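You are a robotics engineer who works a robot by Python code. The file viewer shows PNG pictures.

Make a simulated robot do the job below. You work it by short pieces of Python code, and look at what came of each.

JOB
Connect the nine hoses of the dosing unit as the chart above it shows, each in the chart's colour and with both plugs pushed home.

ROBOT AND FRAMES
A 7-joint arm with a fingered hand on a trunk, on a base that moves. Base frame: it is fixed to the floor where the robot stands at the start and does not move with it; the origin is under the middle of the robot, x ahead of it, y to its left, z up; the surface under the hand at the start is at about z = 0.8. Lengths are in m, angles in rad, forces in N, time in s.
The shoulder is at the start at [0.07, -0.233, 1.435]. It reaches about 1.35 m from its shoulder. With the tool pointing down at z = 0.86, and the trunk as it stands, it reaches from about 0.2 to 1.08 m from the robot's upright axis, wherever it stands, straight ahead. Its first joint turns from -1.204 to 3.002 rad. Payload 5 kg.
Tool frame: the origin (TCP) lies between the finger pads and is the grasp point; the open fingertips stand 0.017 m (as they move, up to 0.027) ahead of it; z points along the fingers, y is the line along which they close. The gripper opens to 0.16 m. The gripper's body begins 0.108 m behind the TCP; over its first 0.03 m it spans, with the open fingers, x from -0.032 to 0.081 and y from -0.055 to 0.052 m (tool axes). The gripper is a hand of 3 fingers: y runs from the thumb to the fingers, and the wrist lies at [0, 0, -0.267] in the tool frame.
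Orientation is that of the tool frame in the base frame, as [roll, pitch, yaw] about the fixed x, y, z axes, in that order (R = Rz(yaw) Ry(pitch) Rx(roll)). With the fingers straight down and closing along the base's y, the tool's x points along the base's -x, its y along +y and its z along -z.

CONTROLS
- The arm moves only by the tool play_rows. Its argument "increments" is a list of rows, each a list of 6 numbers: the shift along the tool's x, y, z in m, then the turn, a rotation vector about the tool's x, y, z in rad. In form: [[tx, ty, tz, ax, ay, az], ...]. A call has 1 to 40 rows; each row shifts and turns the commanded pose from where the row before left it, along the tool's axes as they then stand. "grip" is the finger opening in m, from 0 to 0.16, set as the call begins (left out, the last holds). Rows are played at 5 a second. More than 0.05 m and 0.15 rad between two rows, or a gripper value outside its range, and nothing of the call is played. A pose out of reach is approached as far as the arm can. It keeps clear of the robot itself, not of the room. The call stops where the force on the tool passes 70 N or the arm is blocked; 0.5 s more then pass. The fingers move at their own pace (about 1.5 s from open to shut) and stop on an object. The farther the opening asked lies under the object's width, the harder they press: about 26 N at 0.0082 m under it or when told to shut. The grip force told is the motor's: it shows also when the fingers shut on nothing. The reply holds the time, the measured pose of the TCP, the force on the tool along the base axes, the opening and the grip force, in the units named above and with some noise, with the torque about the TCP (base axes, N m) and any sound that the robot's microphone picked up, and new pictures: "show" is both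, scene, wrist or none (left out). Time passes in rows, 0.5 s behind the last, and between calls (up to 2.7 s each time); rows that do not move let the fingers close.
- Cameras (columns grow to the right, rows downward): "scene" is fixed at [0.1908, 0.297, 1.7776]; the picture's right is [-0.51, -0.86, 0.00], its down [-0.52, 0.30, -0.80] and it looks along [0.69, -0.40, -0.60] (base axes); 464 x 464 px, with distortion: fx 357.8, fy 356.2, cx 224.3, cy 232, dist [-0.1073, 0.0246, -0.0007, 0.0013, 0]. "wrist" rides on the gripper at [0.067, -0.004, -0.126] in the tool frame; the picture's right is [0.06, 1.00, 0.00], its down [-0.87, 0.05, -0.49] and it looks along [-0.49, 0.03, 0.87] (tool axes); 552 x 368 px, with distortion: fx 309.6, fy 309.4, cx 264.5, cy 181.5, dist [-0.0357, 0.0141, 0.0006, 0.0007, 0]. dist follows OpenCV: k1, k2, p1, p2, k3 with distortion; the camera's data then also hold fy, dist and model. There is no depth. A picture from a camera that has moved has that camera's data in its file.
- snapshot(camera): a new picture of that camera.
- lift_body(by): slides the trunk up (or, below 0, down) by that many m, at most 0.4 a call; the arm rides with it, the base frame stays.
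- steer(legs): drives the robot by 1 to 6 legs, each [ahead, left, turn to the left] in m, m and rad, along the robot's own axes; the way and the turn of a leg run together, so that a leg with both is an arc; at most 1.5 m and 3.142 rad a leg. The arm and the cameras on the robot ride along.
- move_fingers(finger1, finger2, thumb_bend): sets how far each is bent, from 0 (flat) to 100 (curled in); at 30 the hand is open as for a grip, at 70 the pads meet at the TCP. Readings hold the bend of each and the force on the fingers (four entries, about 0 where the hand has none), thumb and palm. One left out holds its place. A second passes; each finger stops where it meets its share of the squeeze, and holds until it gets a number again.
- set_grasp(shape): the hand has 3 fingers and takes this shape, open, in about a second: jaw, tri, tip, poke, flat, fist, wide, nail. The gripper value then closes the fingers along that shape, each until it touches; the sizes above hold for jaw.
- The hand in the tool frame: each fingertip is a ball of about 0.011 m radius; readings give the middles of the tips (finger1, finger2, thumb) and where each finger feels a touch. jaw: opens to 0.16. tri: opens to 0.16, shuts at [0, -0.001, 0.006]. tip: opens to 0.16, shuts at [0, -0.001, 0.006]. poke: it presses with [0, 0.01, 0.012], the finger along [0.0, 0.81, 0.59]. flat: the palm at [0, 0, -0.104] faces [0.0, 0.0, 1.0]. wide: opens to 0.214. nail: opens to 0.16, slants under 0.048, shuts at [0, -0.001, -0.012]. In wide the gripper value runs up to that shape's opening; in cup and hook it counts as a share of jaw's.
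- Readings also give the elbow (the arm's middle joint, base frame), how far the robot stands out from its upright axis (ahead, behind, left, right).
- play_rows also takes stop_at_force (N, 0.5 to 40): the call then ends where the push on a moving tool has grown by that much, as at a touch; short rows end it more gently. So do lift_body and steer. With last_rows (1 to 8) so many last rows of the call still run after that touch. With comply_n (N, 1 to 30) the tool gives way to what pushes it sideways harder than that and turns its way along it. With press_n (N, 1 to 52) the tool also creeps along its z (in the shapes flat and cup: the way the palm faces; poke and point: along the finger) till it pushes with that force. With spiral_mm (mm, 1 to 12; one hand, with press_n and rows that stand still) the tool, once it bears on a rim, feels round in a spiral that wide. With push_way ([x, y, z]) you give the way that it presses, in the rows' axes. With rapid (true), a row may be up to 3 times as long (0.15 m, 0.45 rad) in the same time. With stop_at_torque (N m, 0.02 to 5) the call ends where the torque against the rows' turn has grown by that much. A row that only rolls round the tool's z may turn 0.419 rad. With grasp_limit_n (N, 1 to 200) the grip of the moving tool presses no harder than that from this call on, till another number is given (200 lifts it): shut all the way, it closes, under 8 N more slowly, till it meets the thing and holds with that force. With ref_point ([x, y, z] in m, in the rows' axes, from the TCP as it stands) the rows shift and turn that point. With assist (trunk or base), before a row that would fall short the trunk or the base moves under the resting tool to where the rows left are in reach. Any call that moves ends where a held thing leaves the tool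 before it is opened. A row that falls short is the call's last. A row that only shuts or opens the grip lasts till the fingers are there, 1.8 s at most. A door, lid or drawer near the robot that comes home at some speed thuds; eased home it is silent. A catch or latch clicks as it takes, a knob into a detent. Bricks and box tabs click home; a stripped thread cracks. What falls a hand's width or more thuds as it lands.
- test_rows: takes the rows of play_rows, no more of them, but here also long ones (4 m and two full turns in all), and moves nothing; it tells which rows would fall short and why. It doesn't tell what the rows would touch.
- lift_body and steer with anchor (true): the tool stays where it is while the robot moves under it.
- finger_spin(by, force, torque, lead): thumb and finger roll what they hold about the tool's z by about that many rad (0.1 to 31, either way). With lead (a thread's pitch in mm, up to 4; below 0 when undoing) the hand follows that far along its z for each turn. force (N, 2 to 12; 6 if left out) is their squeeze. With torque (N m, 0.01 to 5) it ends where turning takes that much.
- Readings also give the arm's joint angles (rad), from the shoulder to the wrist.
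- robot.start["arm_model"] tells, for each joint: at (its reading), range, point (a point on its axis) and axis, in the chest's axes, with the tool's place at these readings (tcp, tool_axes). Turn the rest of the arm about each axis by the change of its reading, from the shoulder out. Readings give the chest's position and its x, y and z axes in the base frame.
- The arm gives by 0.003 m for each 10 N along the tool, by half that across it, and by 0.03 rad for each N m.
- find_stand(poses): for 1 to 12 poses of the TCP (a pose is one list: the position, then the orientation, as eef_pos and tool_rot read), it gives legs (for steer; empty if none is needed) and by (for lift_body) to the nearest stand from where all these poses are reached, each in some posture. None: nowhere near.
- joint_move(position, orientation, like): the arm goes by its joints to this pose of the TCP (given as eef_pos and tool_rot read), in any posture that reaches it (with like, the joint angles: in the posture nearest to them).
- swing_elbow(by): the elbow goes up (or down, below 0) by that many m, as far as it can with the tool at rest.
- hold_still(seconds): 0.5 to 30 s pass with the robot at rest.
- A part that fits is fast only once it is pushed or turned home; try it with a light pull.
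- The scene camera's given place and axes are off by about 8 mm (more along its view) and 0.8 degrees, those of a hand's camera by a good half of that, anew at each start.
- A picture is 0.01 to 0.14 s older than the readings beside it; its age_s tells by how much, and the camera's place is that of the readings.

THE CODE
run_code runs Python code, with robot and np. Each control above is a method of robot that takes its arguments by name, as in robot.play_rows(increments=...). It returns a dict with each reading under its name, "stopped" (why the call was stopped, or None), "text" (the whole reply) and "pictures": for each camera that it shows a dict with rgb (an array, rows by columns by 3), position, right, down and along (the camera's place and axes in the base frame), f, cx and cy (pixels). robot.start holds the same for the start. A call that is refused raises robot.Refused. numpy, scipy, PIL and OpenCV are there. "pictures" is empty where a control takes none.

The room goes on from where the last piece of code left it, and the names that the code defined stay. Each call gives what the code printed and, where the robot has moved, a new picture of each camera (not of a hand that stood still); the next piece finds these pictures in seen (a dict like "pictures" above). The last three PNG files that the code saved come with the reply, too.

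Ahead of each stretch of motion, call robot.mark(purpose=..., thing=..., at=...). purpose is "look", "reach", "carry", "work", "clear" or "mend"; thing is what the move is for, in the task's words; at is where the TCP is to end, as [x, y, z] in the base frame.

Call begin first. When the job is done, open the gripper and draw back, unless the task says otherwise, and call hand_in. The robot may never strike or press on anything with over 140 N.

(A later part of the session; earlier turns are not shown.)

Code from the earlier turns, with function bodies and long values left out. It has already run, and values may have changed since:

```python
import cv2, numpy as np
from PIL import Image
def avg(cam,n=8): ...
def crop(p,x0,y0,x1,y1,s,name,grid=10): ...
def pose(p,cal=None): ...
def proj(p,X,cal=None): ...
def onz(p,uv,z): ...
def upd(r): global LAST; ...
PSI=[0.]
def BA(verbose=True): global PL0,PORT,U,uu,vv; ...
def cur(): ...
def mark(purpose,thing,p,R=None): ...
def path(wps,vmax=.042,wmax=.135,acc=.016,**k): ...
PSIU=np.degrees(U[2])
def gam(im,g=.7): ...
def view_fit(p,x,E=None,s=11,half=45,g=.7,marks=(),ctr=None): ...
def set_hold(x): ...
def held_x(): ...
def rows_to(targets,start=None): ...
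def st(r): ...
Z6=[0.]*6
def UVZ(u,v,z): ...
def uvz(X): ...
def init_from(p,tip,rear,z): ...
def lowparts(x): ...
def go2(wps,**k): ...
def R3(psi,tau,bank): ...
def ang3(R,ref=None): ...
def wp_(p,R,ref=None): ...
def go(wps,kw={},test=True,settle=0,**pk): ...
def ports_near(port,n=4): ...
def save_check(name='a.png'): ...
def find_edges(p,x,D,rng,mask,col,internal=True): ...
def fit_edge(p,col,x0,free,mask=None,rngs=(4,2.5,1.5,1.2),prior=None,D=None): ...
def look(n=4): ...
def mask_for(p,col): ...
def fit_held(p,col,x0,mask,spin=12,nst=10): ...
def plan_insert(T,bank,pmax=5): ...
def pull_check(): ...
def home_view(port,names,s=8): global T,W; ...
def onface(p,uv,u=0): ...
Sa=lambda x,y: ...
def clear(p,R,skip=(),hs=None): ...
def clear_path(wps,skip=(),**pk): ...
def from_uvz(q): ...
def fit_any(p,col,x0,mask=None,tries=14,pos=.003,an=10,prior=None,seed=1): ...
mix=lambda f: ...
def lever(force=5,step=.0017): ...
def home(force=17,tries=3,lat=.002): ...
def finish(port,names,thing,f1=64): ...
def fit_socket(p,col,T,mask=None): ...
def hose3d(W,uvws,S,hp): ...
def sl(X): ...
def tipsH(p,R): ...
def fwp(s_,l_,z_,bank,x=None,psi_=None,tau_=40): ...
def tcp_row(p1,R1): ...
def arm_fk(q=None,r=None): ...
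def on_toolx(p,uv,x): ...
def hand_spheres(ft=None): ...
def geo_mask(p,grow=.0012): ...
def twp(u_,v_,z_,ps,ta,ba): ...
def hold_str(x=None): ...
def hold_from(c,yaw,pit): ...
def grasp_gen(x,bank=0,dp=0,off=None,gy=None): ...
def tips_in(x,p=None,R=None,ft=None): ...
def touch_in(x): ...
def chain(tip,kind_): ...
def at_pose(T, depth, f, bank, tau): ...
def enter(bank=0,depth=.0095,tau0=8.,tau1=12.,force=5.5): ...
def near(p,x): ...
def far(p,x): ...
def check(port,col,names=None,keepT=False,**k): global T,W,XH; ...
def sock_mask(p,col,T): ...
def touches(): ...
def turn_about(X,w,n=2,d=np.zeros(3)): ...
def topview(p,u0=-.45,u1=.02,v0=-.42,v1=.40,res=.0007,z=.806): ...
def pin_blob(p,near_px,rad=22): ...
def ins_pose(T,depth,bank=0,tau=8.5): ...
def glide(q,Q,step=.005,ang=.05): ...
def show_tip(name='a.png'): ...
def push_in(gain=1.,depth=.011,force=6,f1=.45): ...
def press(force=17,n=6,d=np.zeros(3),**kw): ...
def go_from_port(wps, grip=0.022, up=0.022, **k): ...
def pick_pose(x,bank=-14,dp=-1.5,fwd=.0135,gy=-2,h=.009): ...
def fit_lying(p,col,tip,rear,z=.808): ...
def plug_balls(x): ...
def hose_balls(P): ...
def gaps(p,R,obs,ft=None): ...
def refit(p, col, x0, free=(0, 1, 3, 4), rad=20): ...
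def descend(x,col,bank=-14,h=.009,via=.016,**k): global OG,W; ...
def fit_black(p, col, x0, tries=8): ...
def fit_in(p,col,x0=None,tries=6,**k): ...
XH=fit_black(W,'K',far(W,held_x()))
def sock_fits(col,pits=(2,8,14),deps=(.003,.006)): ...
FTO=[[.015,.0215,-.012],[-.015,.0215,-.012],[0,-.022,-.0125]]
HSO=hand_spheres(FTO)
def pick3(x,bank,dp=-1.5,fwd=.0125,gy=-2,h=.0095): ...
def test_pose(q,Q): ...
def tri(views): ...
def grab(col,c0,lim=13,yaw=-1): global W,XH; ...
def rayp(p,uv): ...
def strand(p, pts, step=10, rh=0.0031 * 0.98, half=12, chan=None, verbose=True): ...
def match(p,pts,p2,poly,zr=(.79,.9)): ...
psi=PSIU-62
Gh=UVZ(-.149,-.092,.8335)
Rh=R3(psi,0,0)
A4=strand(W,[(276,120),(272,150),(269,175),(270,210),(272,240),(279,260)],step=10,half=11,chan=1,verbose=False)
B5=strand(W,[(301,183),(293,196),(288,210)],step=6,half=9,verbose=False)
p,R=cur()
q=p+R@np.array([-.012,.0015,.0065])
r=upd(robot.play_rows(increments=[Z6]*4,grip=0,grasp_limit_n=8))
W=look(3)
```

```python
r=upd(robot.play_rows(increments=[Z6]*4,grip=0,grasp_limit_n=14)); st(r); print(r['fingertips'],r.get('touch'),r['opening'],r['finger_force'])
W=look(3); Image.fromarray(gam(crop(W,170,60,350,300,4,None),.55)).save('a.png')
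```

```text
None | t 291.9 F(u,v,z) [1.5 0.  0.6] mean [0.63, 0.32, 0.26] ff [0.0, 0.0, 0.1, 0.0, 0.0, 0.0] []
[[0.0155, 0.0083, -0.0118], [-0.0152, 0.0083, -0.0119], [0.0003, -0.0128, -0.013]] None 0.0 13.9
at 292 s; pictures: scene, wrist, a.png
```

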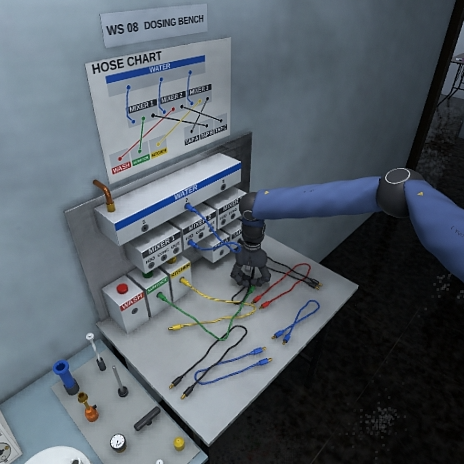

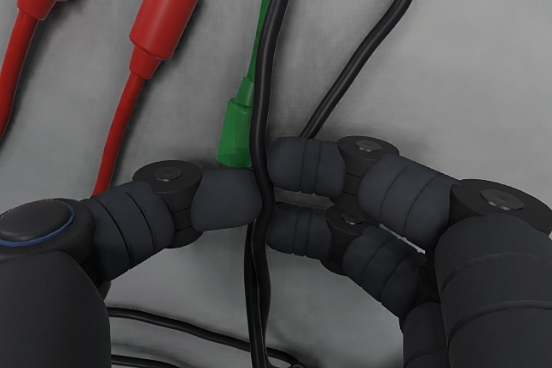

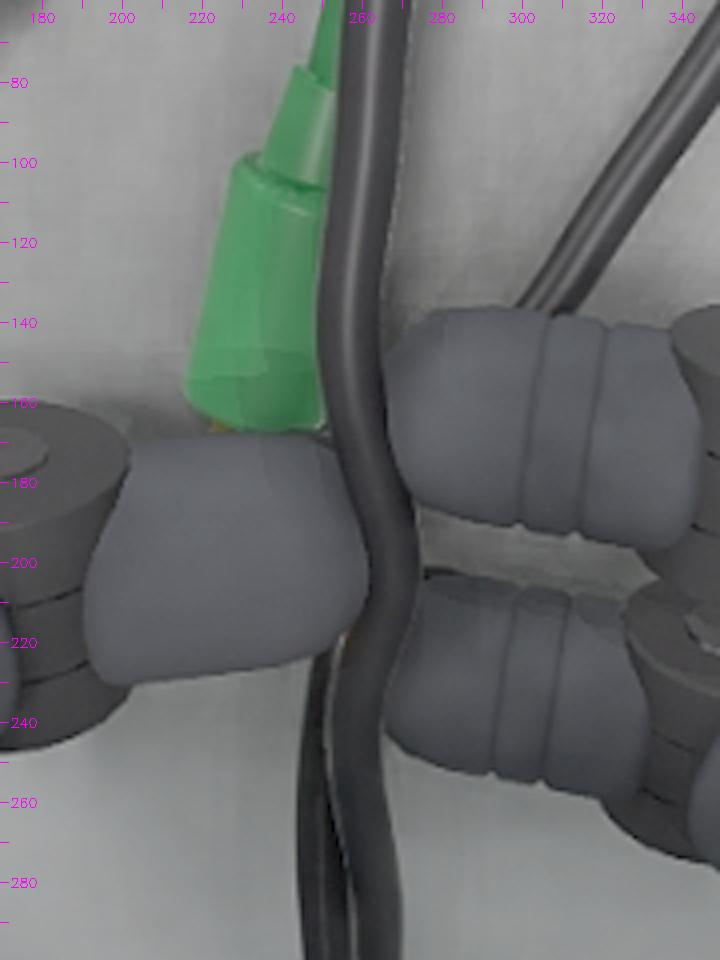

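```python
p,R=cur(); print(uvz(p)); HS=hand_spheres()
wps=[(UVZ(-.16,-.085,.875),psi,0,0),(UVZ(-.19,-.085,.95),psi+3,5,4)]
print(clear_path(wps,vmax=.03)); mark('mend','black hose (plug under Tap B)',wps[-1][0],R3(*wps[-1][1:]))
r=go2(wps,vmax=.028,acc=.01,settle=1); W=look(2); S=avg('scene',4); Image.fromarray(gam(crop(S,195,215,325,335,8,None),.7)).save('b.png')
```

```text
[-0.1432 -0.1034  0.828 ]
(7, {'table': (25, 'f1', 0), 'unit': (74, 'f2-TA', 0), 'plugs': (100, 'f2-TB', 0), 'blue': (61, 'cam', 6), 'yel': (97, 'f1', 1), 'grn': (175, 'f1', 2)})
9 rows; err mm [ 0.4 -0.9 -0.1] ang [-43.8   4.9   3.9] | None t 293.8 F [0.3, 0.5, -1.0] ff [0.0, 0.0, 0.0, 0.0, 0.0, 0.0]
at 294 s; pictures: scene, wrist, b.png
```

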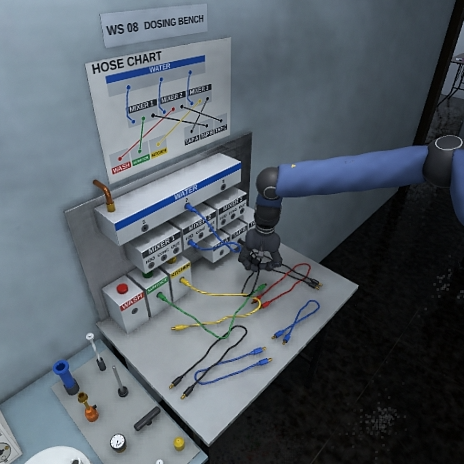

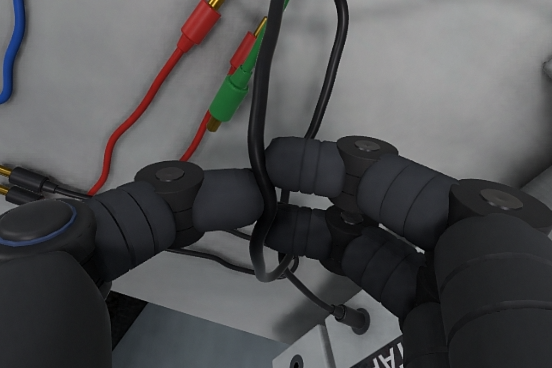

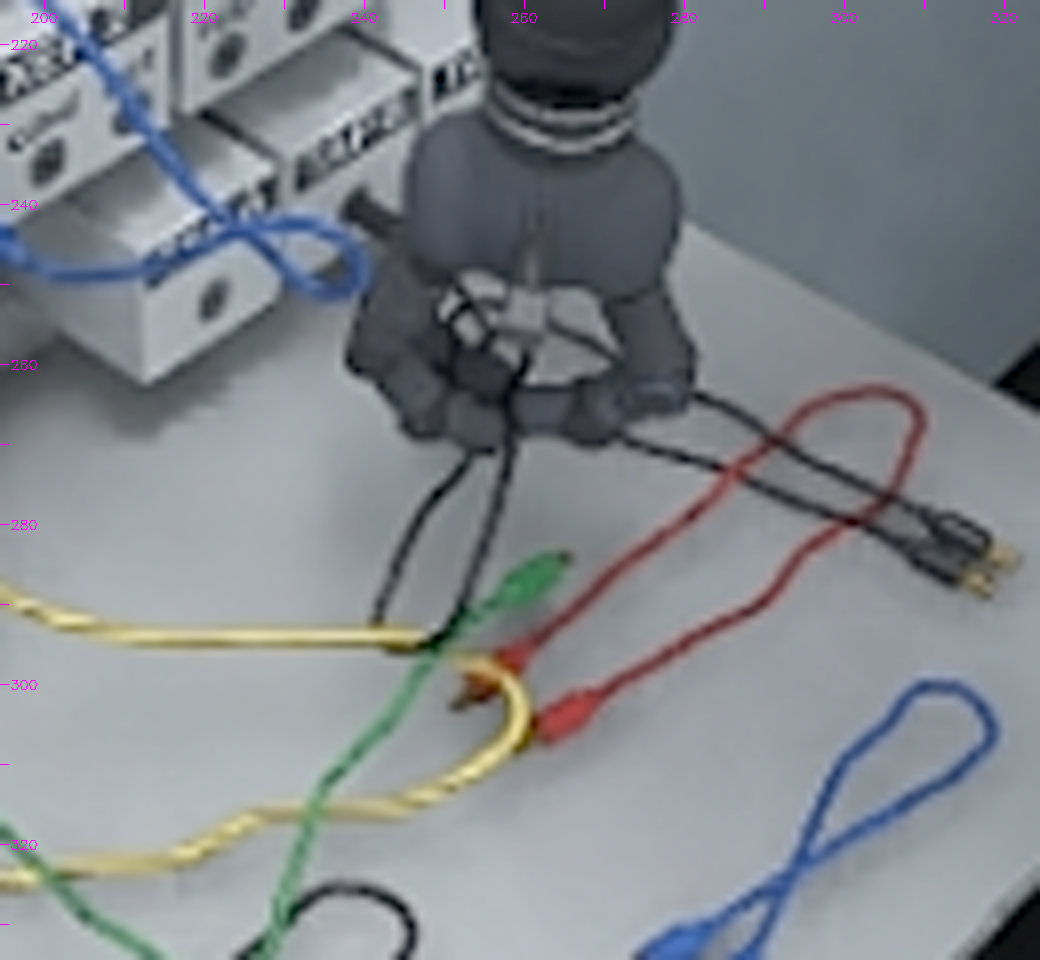

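```python
W=look(5); Image.fromarray(gam(crop(W,210,170,380,345,6,None),.5)).save('a.png')
A4=strand(W,[(262,235),(258,255),(260,270)],step=8,half=11,chan=1)
```

```text
[257. 238.] 12.0 [-0.1725 -0.1198  0.9351] 8 16
[256. 246.] 13.4 [-0.1782 -0.113   0.9489] 44 44
[256. 255.] 13.0 [-0.1747 -0.1183  0.9482] 38 66
[258. 263.] 12.3 [-0.1684 -0.1258  0.9448] 32 29
at 294 s; pictures: a.png
```

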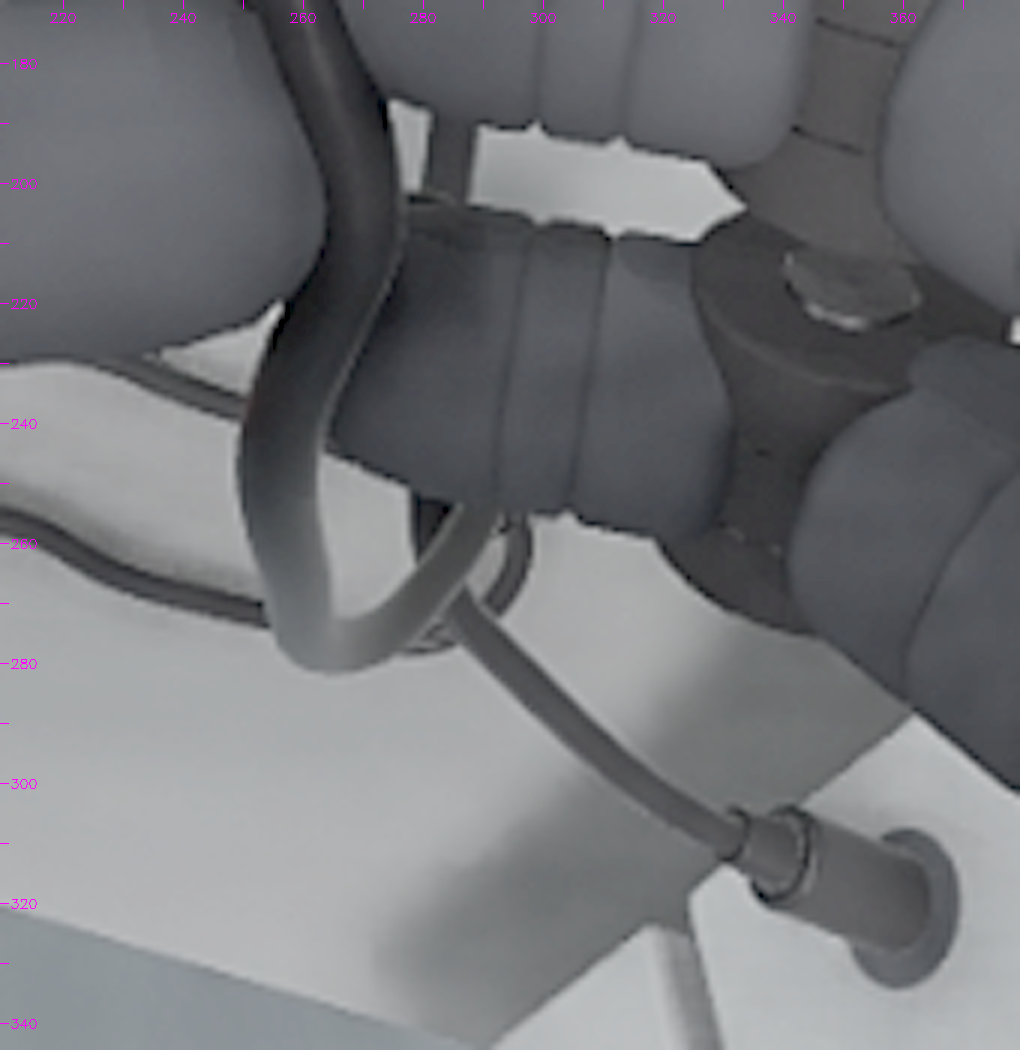

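```python
print(uvz(tri([(S,rayp(S,(253.5,258))),(W,rayp(W,(305,232)))])))
wps=[(UVZ(-.195,-.105,.975),PSIU-66,20,4),(UVZ(-.205,-.115,.98),PSIU-98,20,4)]
cp=clear_path(wps,vmax=.025); print(cp); mark('mend','black hose (plug under Tap B)',wps[-1][0],R3(*wps[-1][1:]))
if cp[1]['blue'][0]>8:
    r=go2(wps,vmax=.025,acc=.01,wmax=.11,settle=1); W=look(2); S=avg('scene',4); Image.fromarray(gam(crop(S,205,205,335,325,8,None),.7)).save('b.png'); Image.fromarray(gam(W['rgb'],.6)).resize((1104,736),Image.BICUBIC).save('a.png')
```

```text
[-0.1691 -0.0883  0.9628]
(8, {'table': (142, 'f1', 0), 'unit': (125, 'f2-M2', 0), 'plugs': (125, 'f1-M2H', 0), 'blue': (46, 'cam', 4), 'yel': (151, 'f1', 0), 'grn': (207, 'f1', 0)})
11 rows; err mm [ 1.7 -0.3 -0.5] ang [-81.8  20.    3.8] | None t 296.7 F [-0.1, -0.1, -0.1] ff [0.0, 0.0, 0.1, 0.0, 0.0, 0.0]
at 297 s; pictures: scene, wrist, b.png, a.png
```

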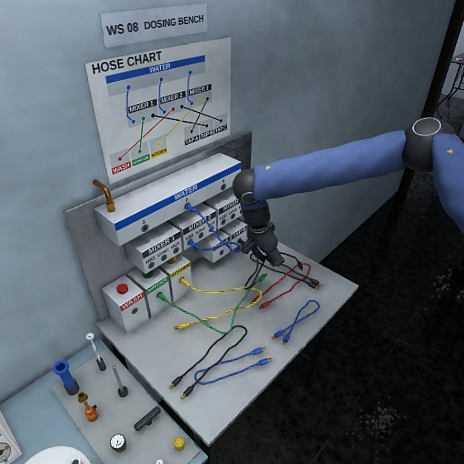

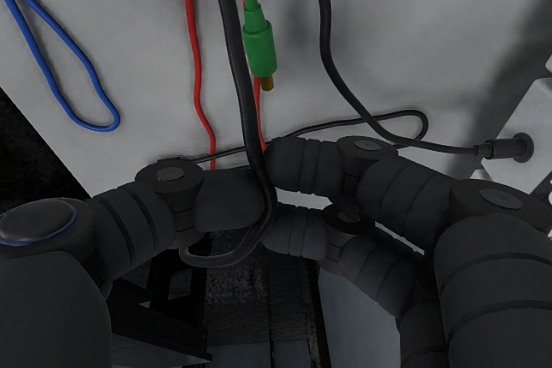

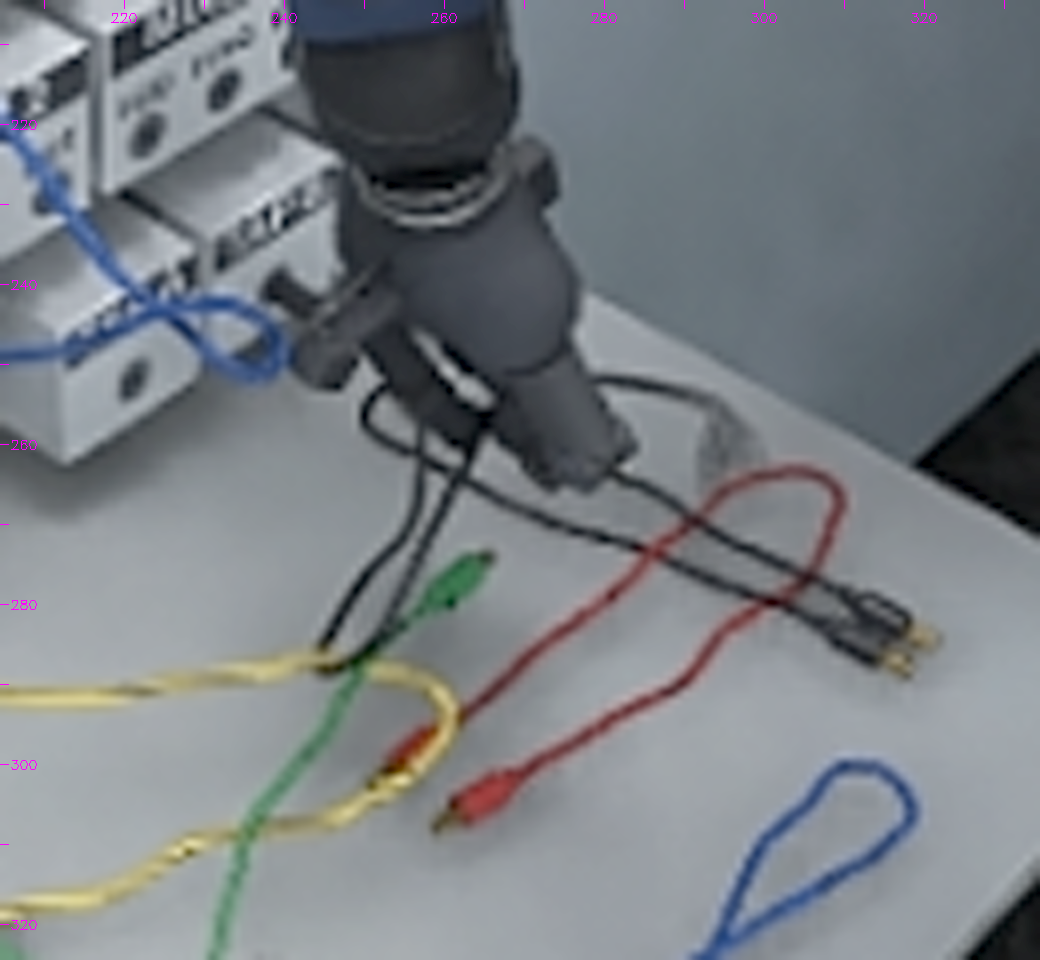

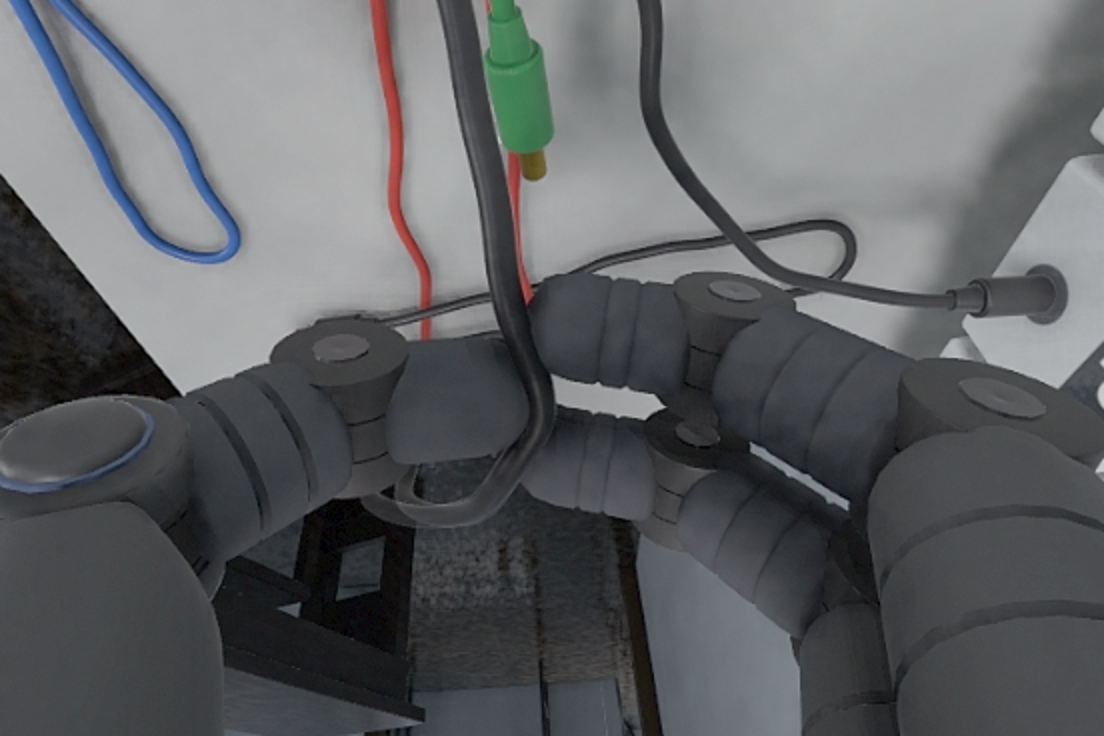

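```python
W=look(2); S=avg('scene',3); Image.fromarray(gam(crop(S,225,225,335,315,9,None),.7)).save('b.png'); Image.fromarray(gam(crop(W,130,130,330,300,5,None),.45)).save('a.png')
for z in(.86,.88,.9,.92,.94): X=onz(S,[(296,262)],z); print(uvz(X),np.linalg.norm(X-cur()[0]).round(3),proj(W,X).round())
for z in(.85,.87,.89): X=onz(S,[(261,277.5)],z); print('green',uvz(X),proj(W,X).round())
```

```text
[-0.2243 -0.2785  0.86  ] 0.203 [[253. 201.]]
[-0.2352 -0.2587  0.88  ] 0.177 [[240. 206.]]
[-0.2462 -0.2388  0.9   ] 0.153 [[224. 213.]]
[-0.2571 -0.219   0.92  ] 0.131 [[205. 221.]]
[-0.2681 -0.1991  0.94  ] 0.113 [[180. 231.]]
green [-0.1752 -0.1295  0.85  ] [[300.  59.]]
green [-0.1871 -0.1131  0.87  ] [[286.  52.]]
green [-0.199  -0.0966  0.89  ] [[266.  43.]]
at 298 s; pictures: b.png, a.png
```

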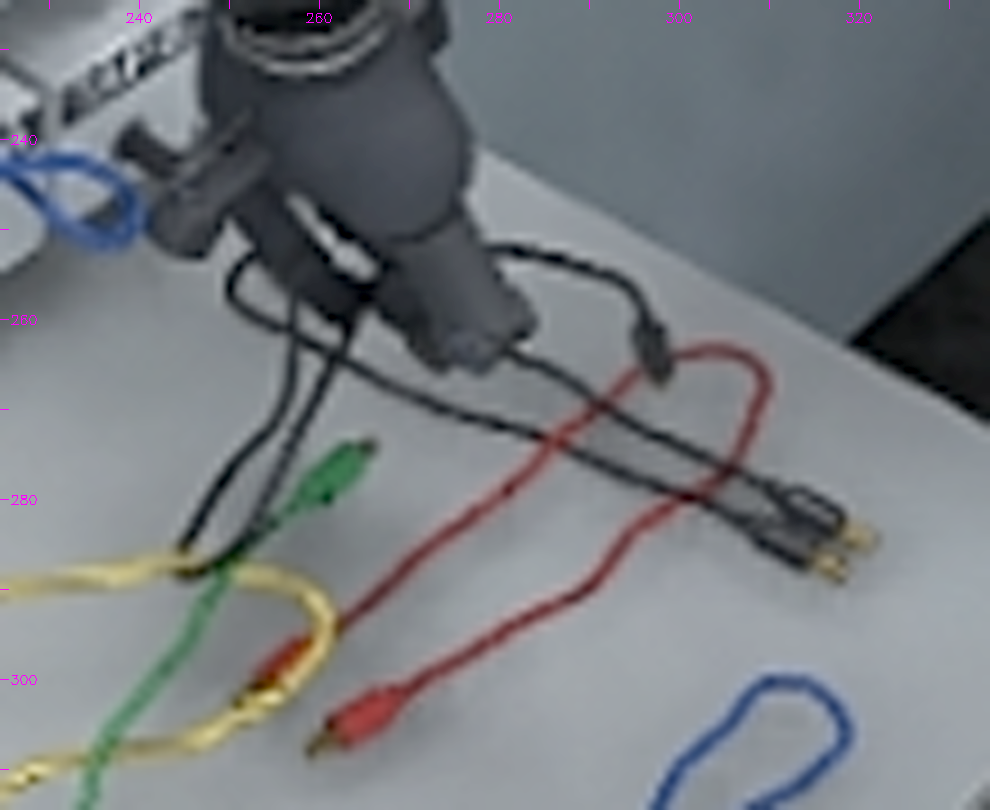

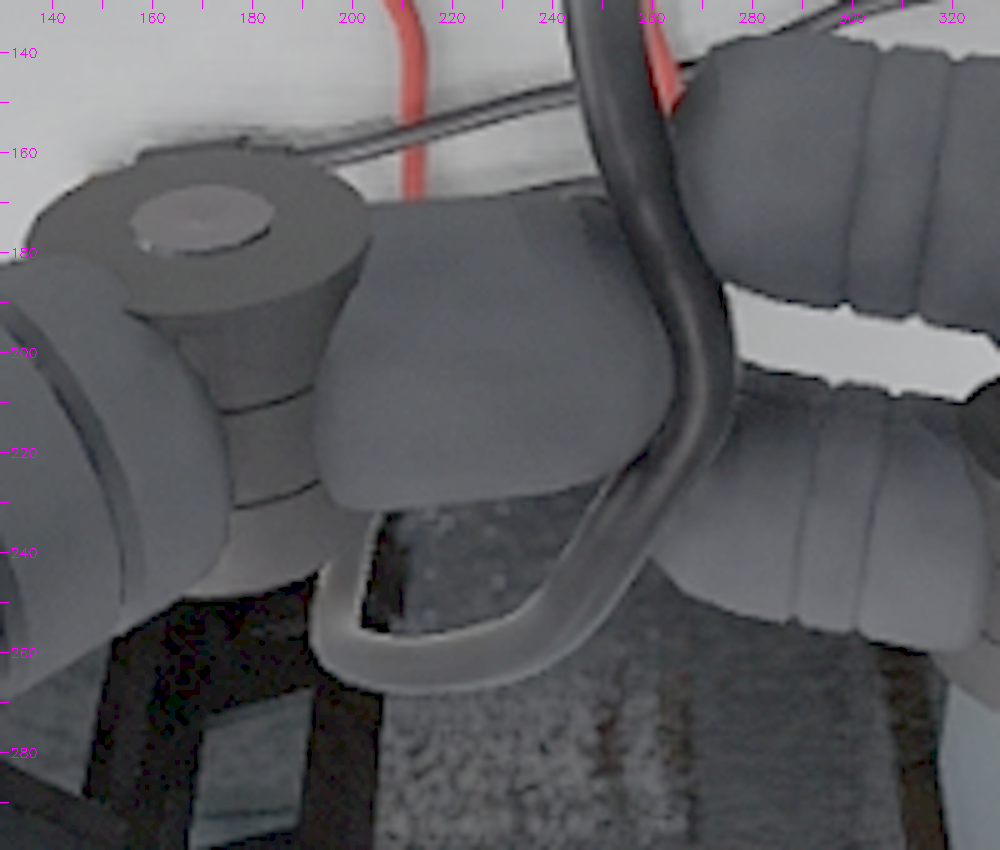

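```python
wps=[(UVZ(-.182,-.098,.93),PSIU-76,15,4),(UVZ(-.186,-.062,.872),PSIU-74,3,4),(UVZ(-.19,-.018,.838),PSIU-74,-10,4)]
cp=clear_path(wps,vmax=.025); print(cp); mark('mend','black hose plug onto the free bench',wps[-1][0],R3(*wps[-1][1:]))
if cp[1]['blue'][0]>8:
    r=go2(wps,vmax=.022,acc=.009,wmax=.1,settle=1); W=look(2); S=avg('scene',4); Image.fromarray(gam(crop(S,205,215,335,335,8,None),.7)).save('b.png'); Image.fromarray(gam(W['rgb'],.6)).resize((1104,736),Image.BICUBIC).save('a.png')
```

```text
(10, {'table': (25, 'f2', 9), 'unit': (115, 'f2-TA', 4), 'plugs': (114, 'f1-KIT', 9), 'blue': (49, 'wrist', 2), 'yel': (25, 'f1', 9), 'grn': (96, 'f1', 9)})
13 rows; err mm [1.7 1.4 2. ] ang [-58.7  -9.9   4.3] | None t 301.1 F [-0.4, -0.4, -0.3] ff [0.0, 0.1, 0.0, 0.0, 0.0, 0.0]
at 301 s; pictures: scene, wrist, b.png, a.png
```

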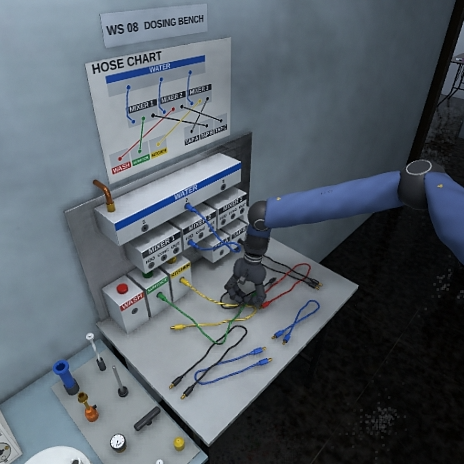

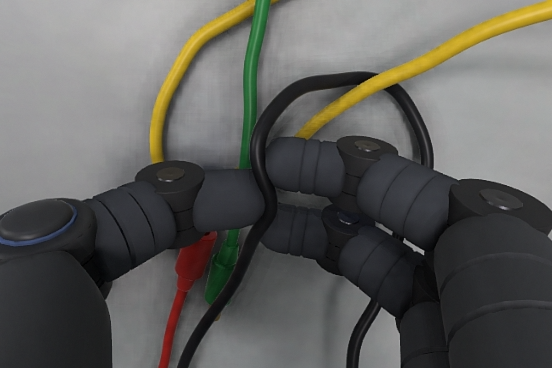

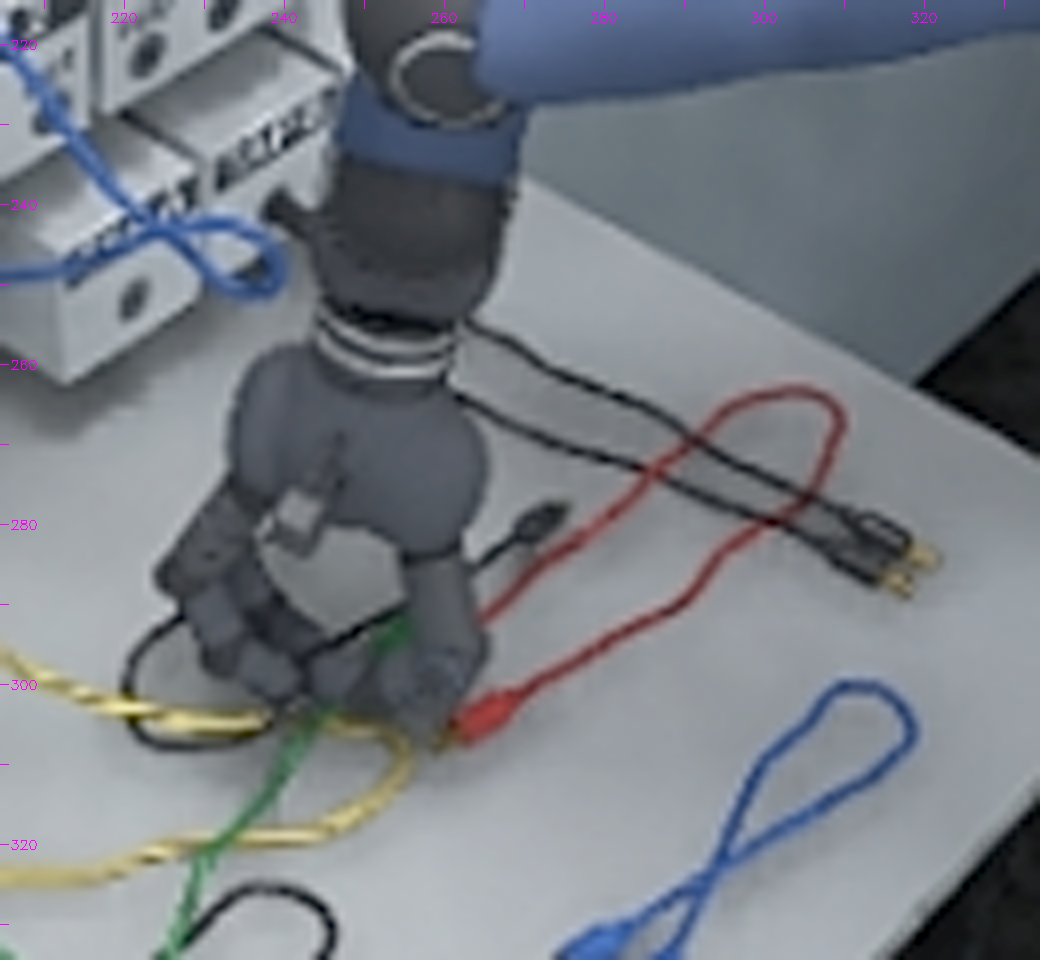

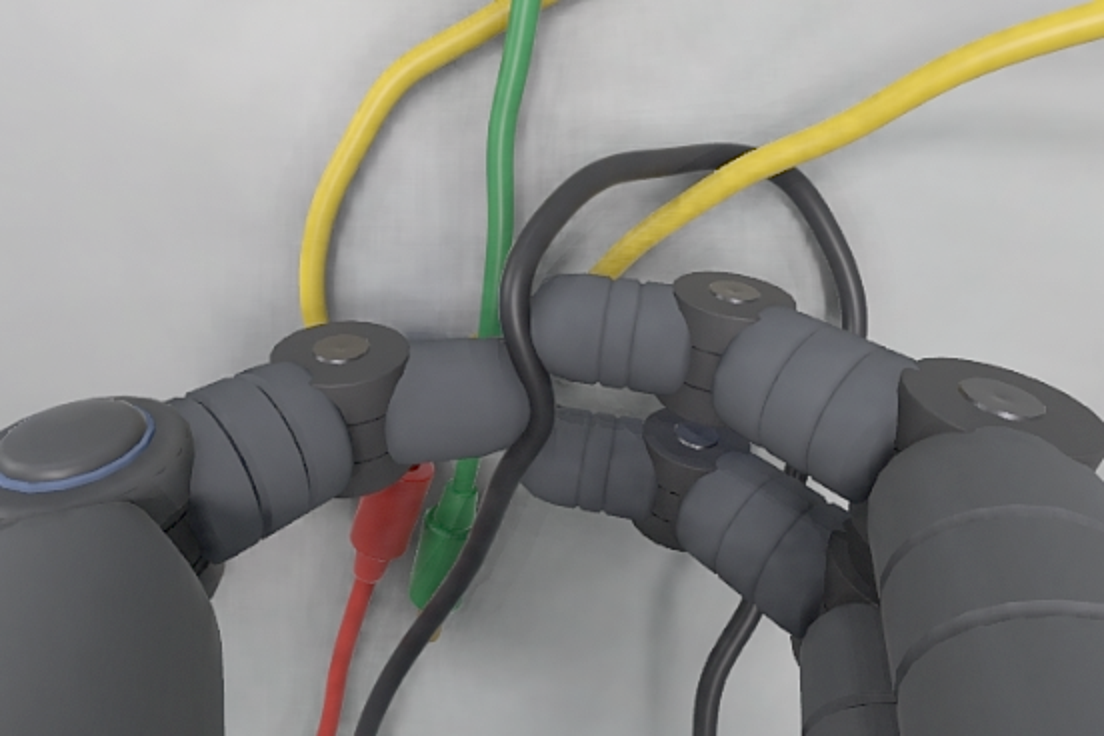

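```python
Xc=onz(S,[(271.5,279.7)],.808); print(uvz(Xc))
p,R=cur(); HS=HSO; psi=PSIU-85
x=np.r_[Xc,np.radians(psi),0]; G,Rg=pick3(x,0,dp=0,fwd=.012,h=.005,gy=0)
pre=[(p,R),(p,R)]; wps=[(p+[0,0,.03]-vv*.01,PSI[0],-8,3),(G+[0,0,.05],psi,3,0)]
rows,poses=path(wps,vmax=.035); mark('reach','black hose plug (for M1O)',G,Rg)
r=upd(robot.play_rows(increments=[Z6]*2+rows+[Z6],grip=.024,grasp_limit_n=12)); st(r); PSI[0]=ang3(cur()[1],psi)[0]
W=look(4); Image.fromarray(gam(W['rgb'],.6)).resize((1104,736),Image.BICUBIC).save('a.png'); print(proj(W,Xc))
```

```text
[-0.1866 -0.1825  0.808 ]
None | t 304.2 F(u,v,z) [-0.2 -0.4  0. ] mean None ff [0.1, 0.1, 0.1, 0.0, 0.0, 0.0] []
[[266.48142586 159.23700607]]
at 304 s; pictures: scene, wrist, a.png
```

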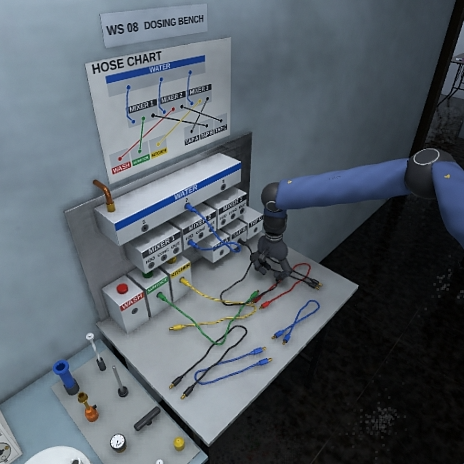

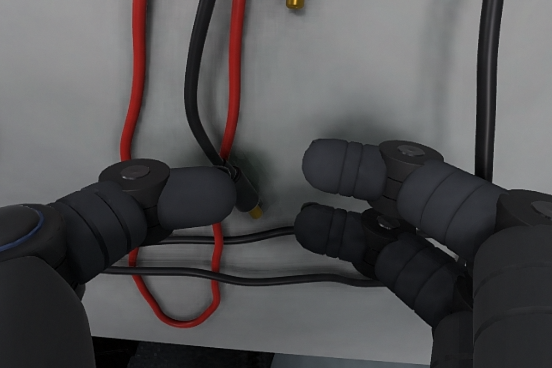

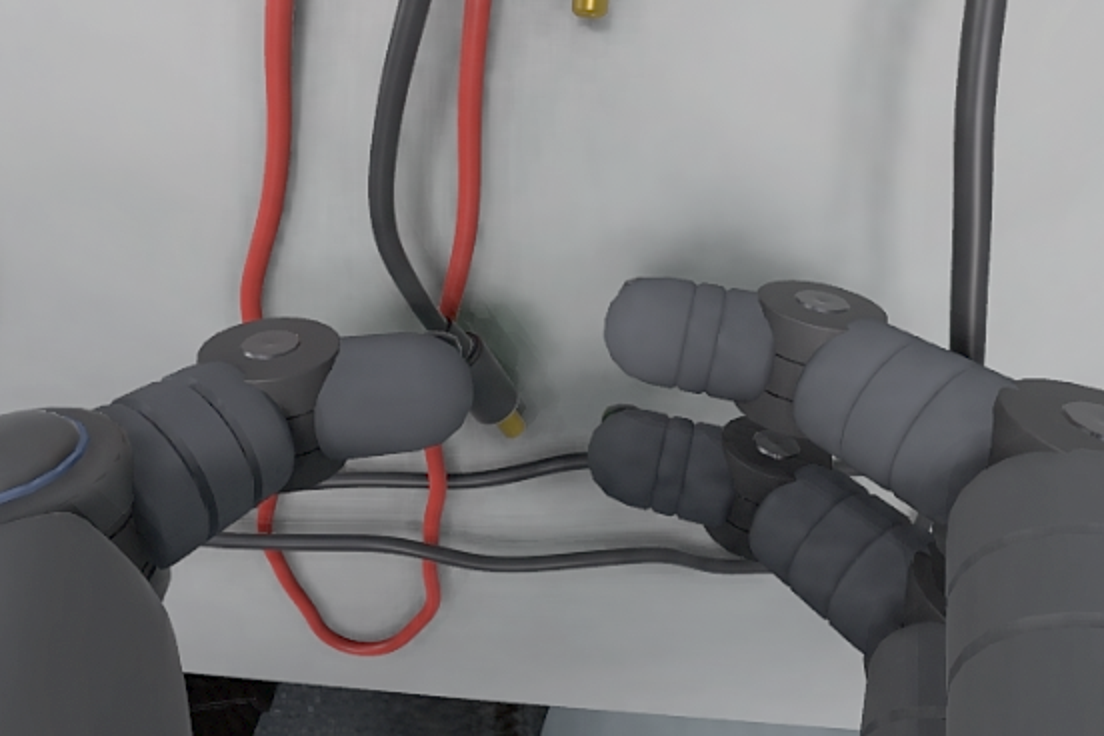

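```python
x0=init_from(W,(257,215),(223,165),.809)
m=mask_for(W,'K')
o=fit_any(W,'K',x0,mask=m,tries=16,pos=.0015,an=6,prior=lambda y:np.r_[(y[2]-.8065)/.002,(y[4]+.08)/.15]); XL=near(W,o[0]); print(uvz(XL[:3]),np.degrees(XL[3])-PSIU)
Image.fromarray(view_fit(W,o[0],o[1],s=10,half=45,g=.5)).save('a.png')
RED1=[onz(W,[uv],.8035) for uv in [(238,0),(235,60),(234,120),(227,150),(222,165),(217,225),(218,245),(215,280)]]; RED2=[onz(W,[uv],.8035) for uv in [(140,0),(137,60),(135,110),(126,145),(126,160),(134,255)]]
print([uvz(q)[:2] for q in RED1],[uvz(q)[:2] for q in RED2])
```

```text
plug uvz [-0.2006 -0.2074  0.8058] yaw,pitch [-40.8 -13.1] fit 0.14 55 58 in hand (array([ 36.3, -16.2, -56.6]), array([ 28.4, -13.2]))
[-0.2006 -0.2052  0.8089] -56.551580559245785
[array([-0.2113, -0.1066]), array([-0.21  , -0.1325]), array([-0.2074, -0.1637]), array([-0.2096, -0.1824]), array([-0.2117, -0.1928]), array([-0.2115, -0.2398]), array([-0.2096, -0.2582]), array([-0.2094, -0.2959])] [array([-0.255 , -0.1129]), array([-0.258 , -0.1395]), array([-0.2607, -0.1659]), array([-0.2674, -0.1879]), array([-0.2682, -0.198 ]), array([-0.2697, -0.2781])]
at 304 s; pictures: a.png
```

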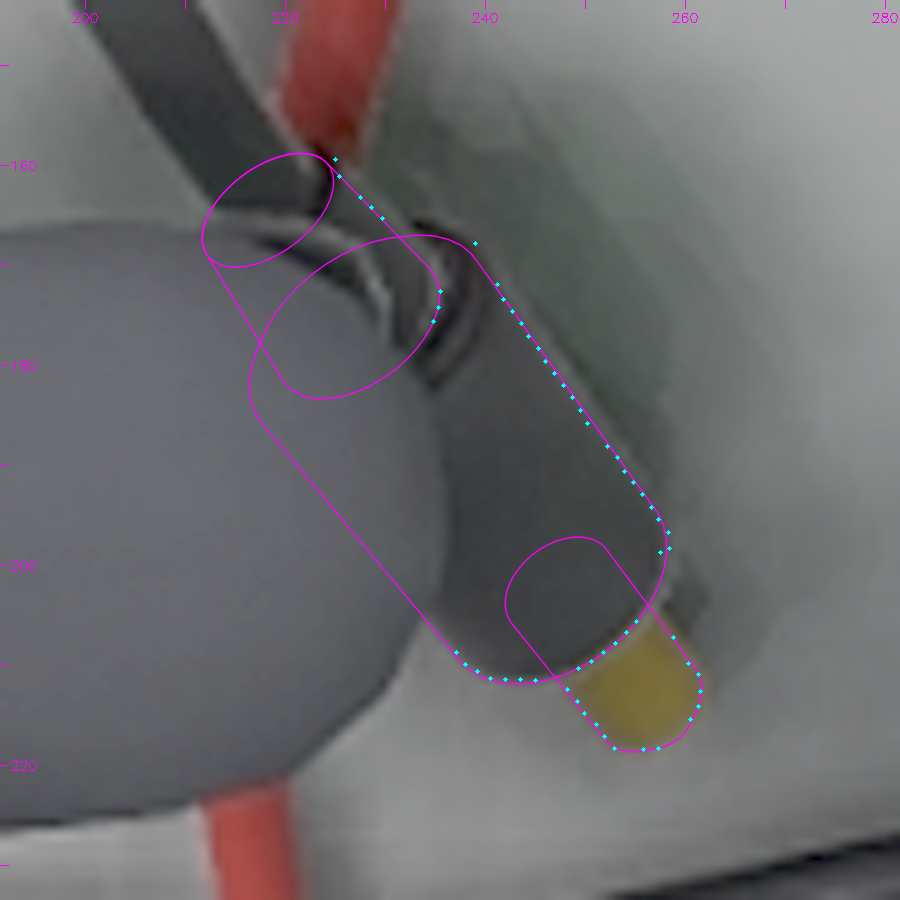

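```python
t=pose(W)[1]; XL=o[0].copy(); XL[:3]=t+(XL[:3]-t)*((.8105-t[2])/(XL[2]-t[2])); print(uvz(XL[:3]))
G,Rg=pick3(XL,-5,dp=1,fwd=.012,h=.005,gy=-2); a=ang3(Rg,PSI[0]); print(a,gaps(G,Rg,{'red':hose_balls(RED1),'red2':hose_balls(RED2)},FTO))
mark('reach','black hose plug (for M1O)',G,Rg)
r=go2([(G-Rg[:,2]*.022,)+a,(G,)+a],kw=dict(grip=.02),vmax=.018,acc=.008,settle=1)
W=look(4); o=fit_black(W,'K',far(W,XL)); xo=near(W,o[0]); print(hold_str(xo),uvz(xo[:3])); Image.fromarray(view_fit(W,o[0],o[1],s=7,half=65,g=.5)).save('a.png')
```

```text
[-0.2006 -0.2041  0.8105]
(np.float64(-37.731207976769696), np.float64(-9.345129515208178), np.float64(-4.40979913369858)) {'red': (np.float64(4.9), 'f1'), 'red2': (np.float64(21.6), 'th'), 'table': (np.float64(3.0), 'f2')}
9 rows; err mm [ 1.4  0.7 -1.9] ang [-37.8  -9.7  -4.6] | None t 306.2 F [0.1, -0.6, 0.3] ff [0.0, 0.0, 0.1, 0.0, 0.1, 0.1] 
fit 0.14 105 110 in hand (array([11.9, -0.3, -4.9]), array([-3.1, -1.3]))
(array([10.3, -0.4, -2.8]), array([-3.1, -1.3])) [-0.1991 -0.2025  0.8113]
at 306 s; pictures: scene, wrist, a.png
```

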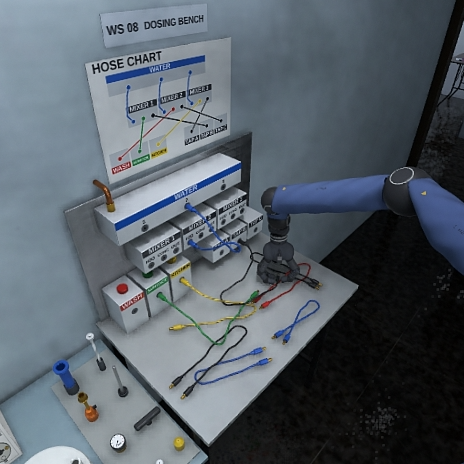

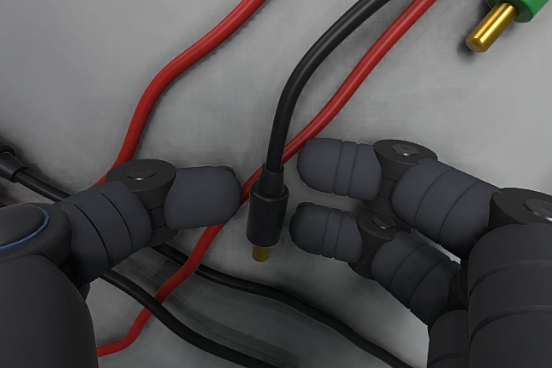

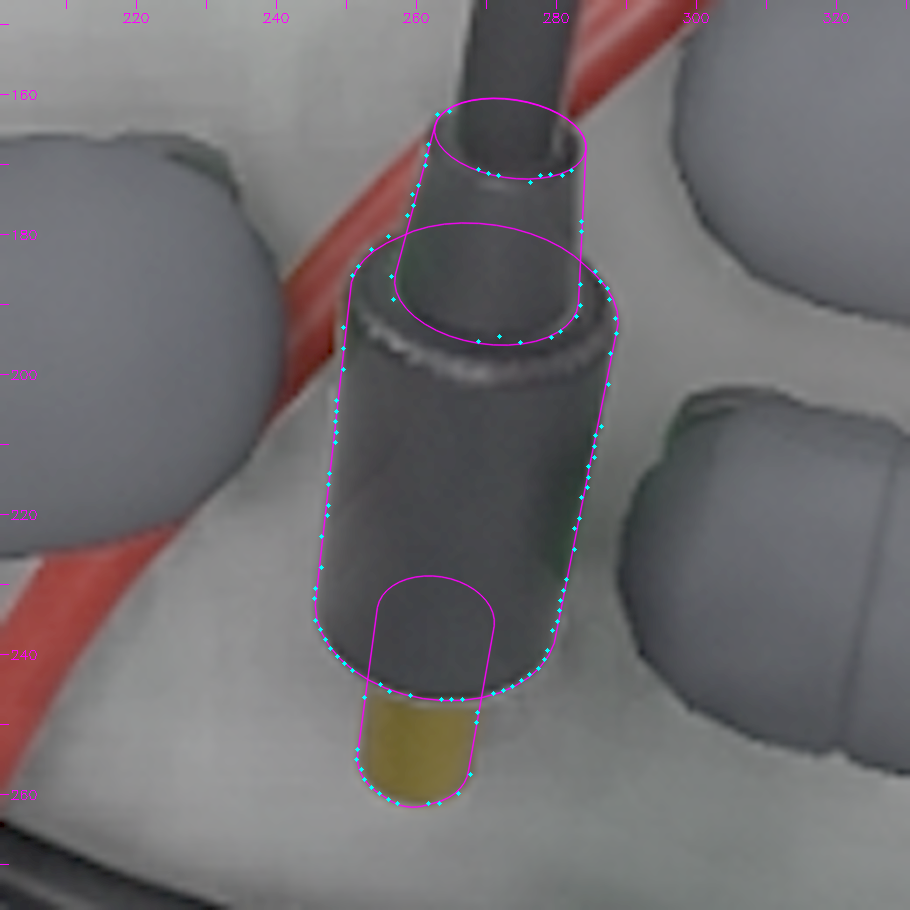

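```python
p,R=cur(); q=p+R@np.array([.0022,0,-.0016])
r=upd(robot.play_rows(increments=rows_to([(q,R)]))); print(hold_str(xo))
grab('K',hold_str(xo)[0],lim=14,yaw=-4) if False else None
def grab(col,c0,lim=14,yaw=-3,pre=[]):
    global W,XH
    r=upd(robot.play_rows(increments=pre+[Z6]*(4-len(pre)),grip=0,grasp_limit_n=lim)); st(r); print(r['fingertips'],r['opening'],r['finger_force'],r.get('touch'))
    hold_from([c0[0],-.8,c0[2]],yaw,0); W=look(3); XH=fit_black(W,col,far(W,held_x())); set_hold(near(W,XH[0])); print(hold_str())
    Image.fromarray(view_fit(W,XH[0],XH[1],s=7,half=65,g=.5)).save('a.png')
grab('K',hold_str(xo)[0])
```

```text
(array([13.3,  1.1, -4.9]), array([-3.1, -1.4]))
None | t 308.5 F(u,v,z) [-0.   1.4 -0.5] mean [-0.01, 0.16, 0.18] ff [2.9, 4.9, 0.0, 0.1, 10.1, 0.0] []
[[0.0152, 0.0069, -0.0122], [-0.0144, 0.0155, -0.0125], [0.0006, -0.0172, -0.0135]] 0.0059 13.0 [[0.0103, -0.0007, -0.0108], [-0.0164, 0.0076, -0.0094], [-0.003, -0.0093, -0.0114]]
fit 0.18 55 59 in hand (array([14.8, -0.7, -6.2]), array([ 7.8, -1.8]))
(array([13. , -0.8, -4.1]), array([ 7.8, -1.8]))
at 309 s; pictures: scene, wrist, a.png
```

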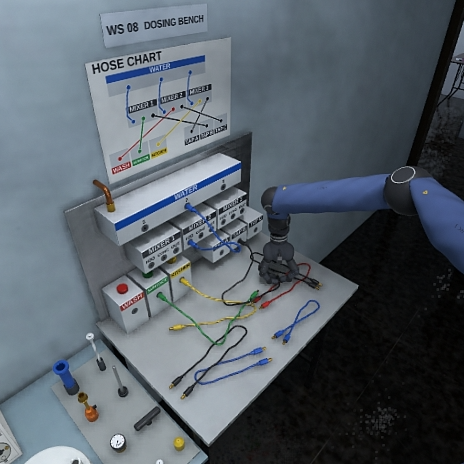

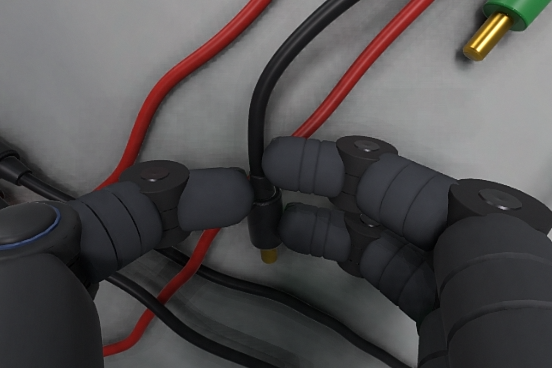

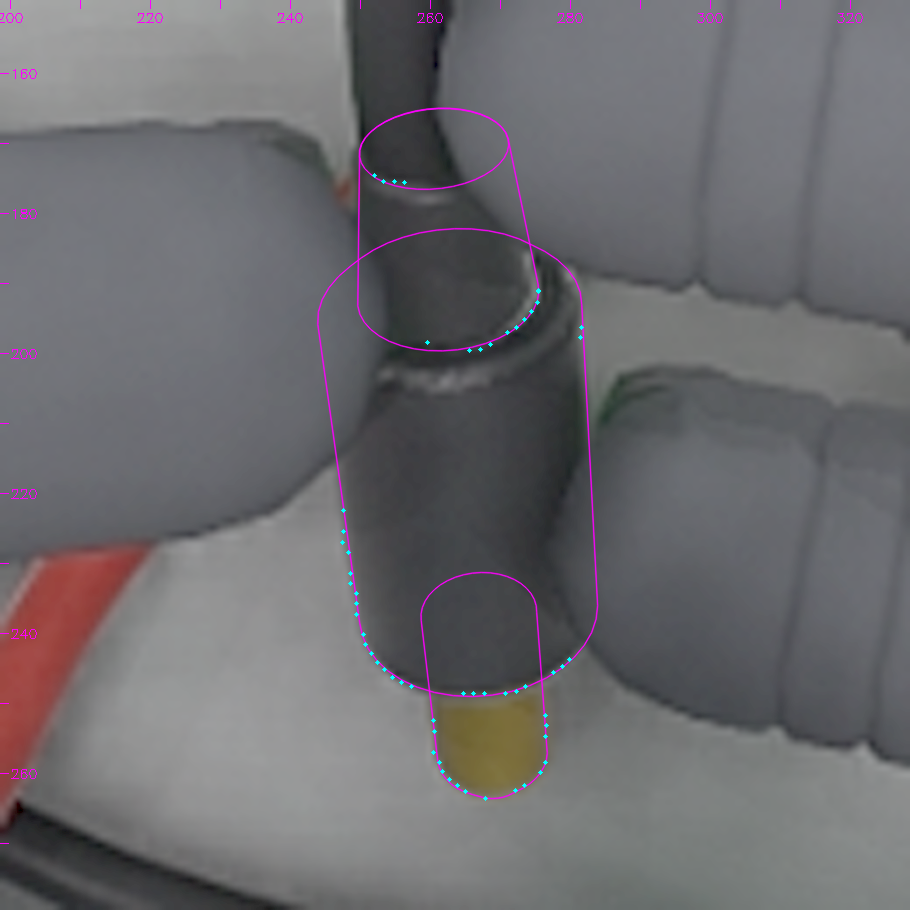

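```python
p,R=cur(); mark('mend','black hose plug (for M1O)',p,R)
r=upd(robot.play_rows(increments=[Z6],grip=.015,grasp_limit_n=14)); W=look(2); o=fit_black(W,'K',far(W,xo)); xo=near(W,o[0]); print(hold_str(xo))
def grab(col,c0,g=.0015,lim=14,yaw=-2,pre=[]):
    global W,XH
    r=upd(robot.play_rows(increments=pre+[Z6]*(4-len(pre)),grip=g,grasp_limit_n=lim)); st(r); print(r['fingertips'],r['opening'],r['finger_force'],r.get('touch'))
    hold_from([c0[0],-.8,c0[2]],yaw,0); W=look(3); XH=fit_black(W,col,far(W,held_x())); set_hold(near(W,XH[0])); print(hold_str(),tips_in(held_x()))
    Image.fromarray(view_fit(W,XH[0],XH[1],s=7,half=65,g=.5)).save('a.png')
c=hold_str(xo)[0]
if 11<c[0]<14.2 and -6.5<c[2]<-2.5: grab('K',c)
```

```text
fit 0.29 33 43 in hand (array([14.8, -1.5, -7.3]), array([-5.7, -4. ]))
(array([13. , -1.6, -5.1]), array([-5.7, -4. ]))
None | t 311.8 F(u,v,z) [ 0.6  0.8 -0.3] mean [-0.01, -0.01, -0.01] ff [0.1, 5.2, 0.0, 0.0, 7.5, 0.1] []
[[0.0146, 0.0065, -0.0112], [-0.0153, 0.0151, -0.0121], [0.0005, -0.0144, -0.0128]] 0.0023 14.0 [None, [-0.0149, 0.007, -0.0105], [-0.0018, -0.0043, -0.0106]]
fit 0.18 19 23 in hand (array([15.2,  2.2, -6.7]), array([-14.4,  -4.4]))
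(array([13.4,  2. , -4.6]), array([-14.4,  -4.4])) {'rear': [-28.3, -2.5, 0.7], 'front': [-1.8, 13.7, 3.0], 'thumb': [-9.8, -18.6, 6.7]}
at 312 s; pictures: scene, wrist, a.png
```

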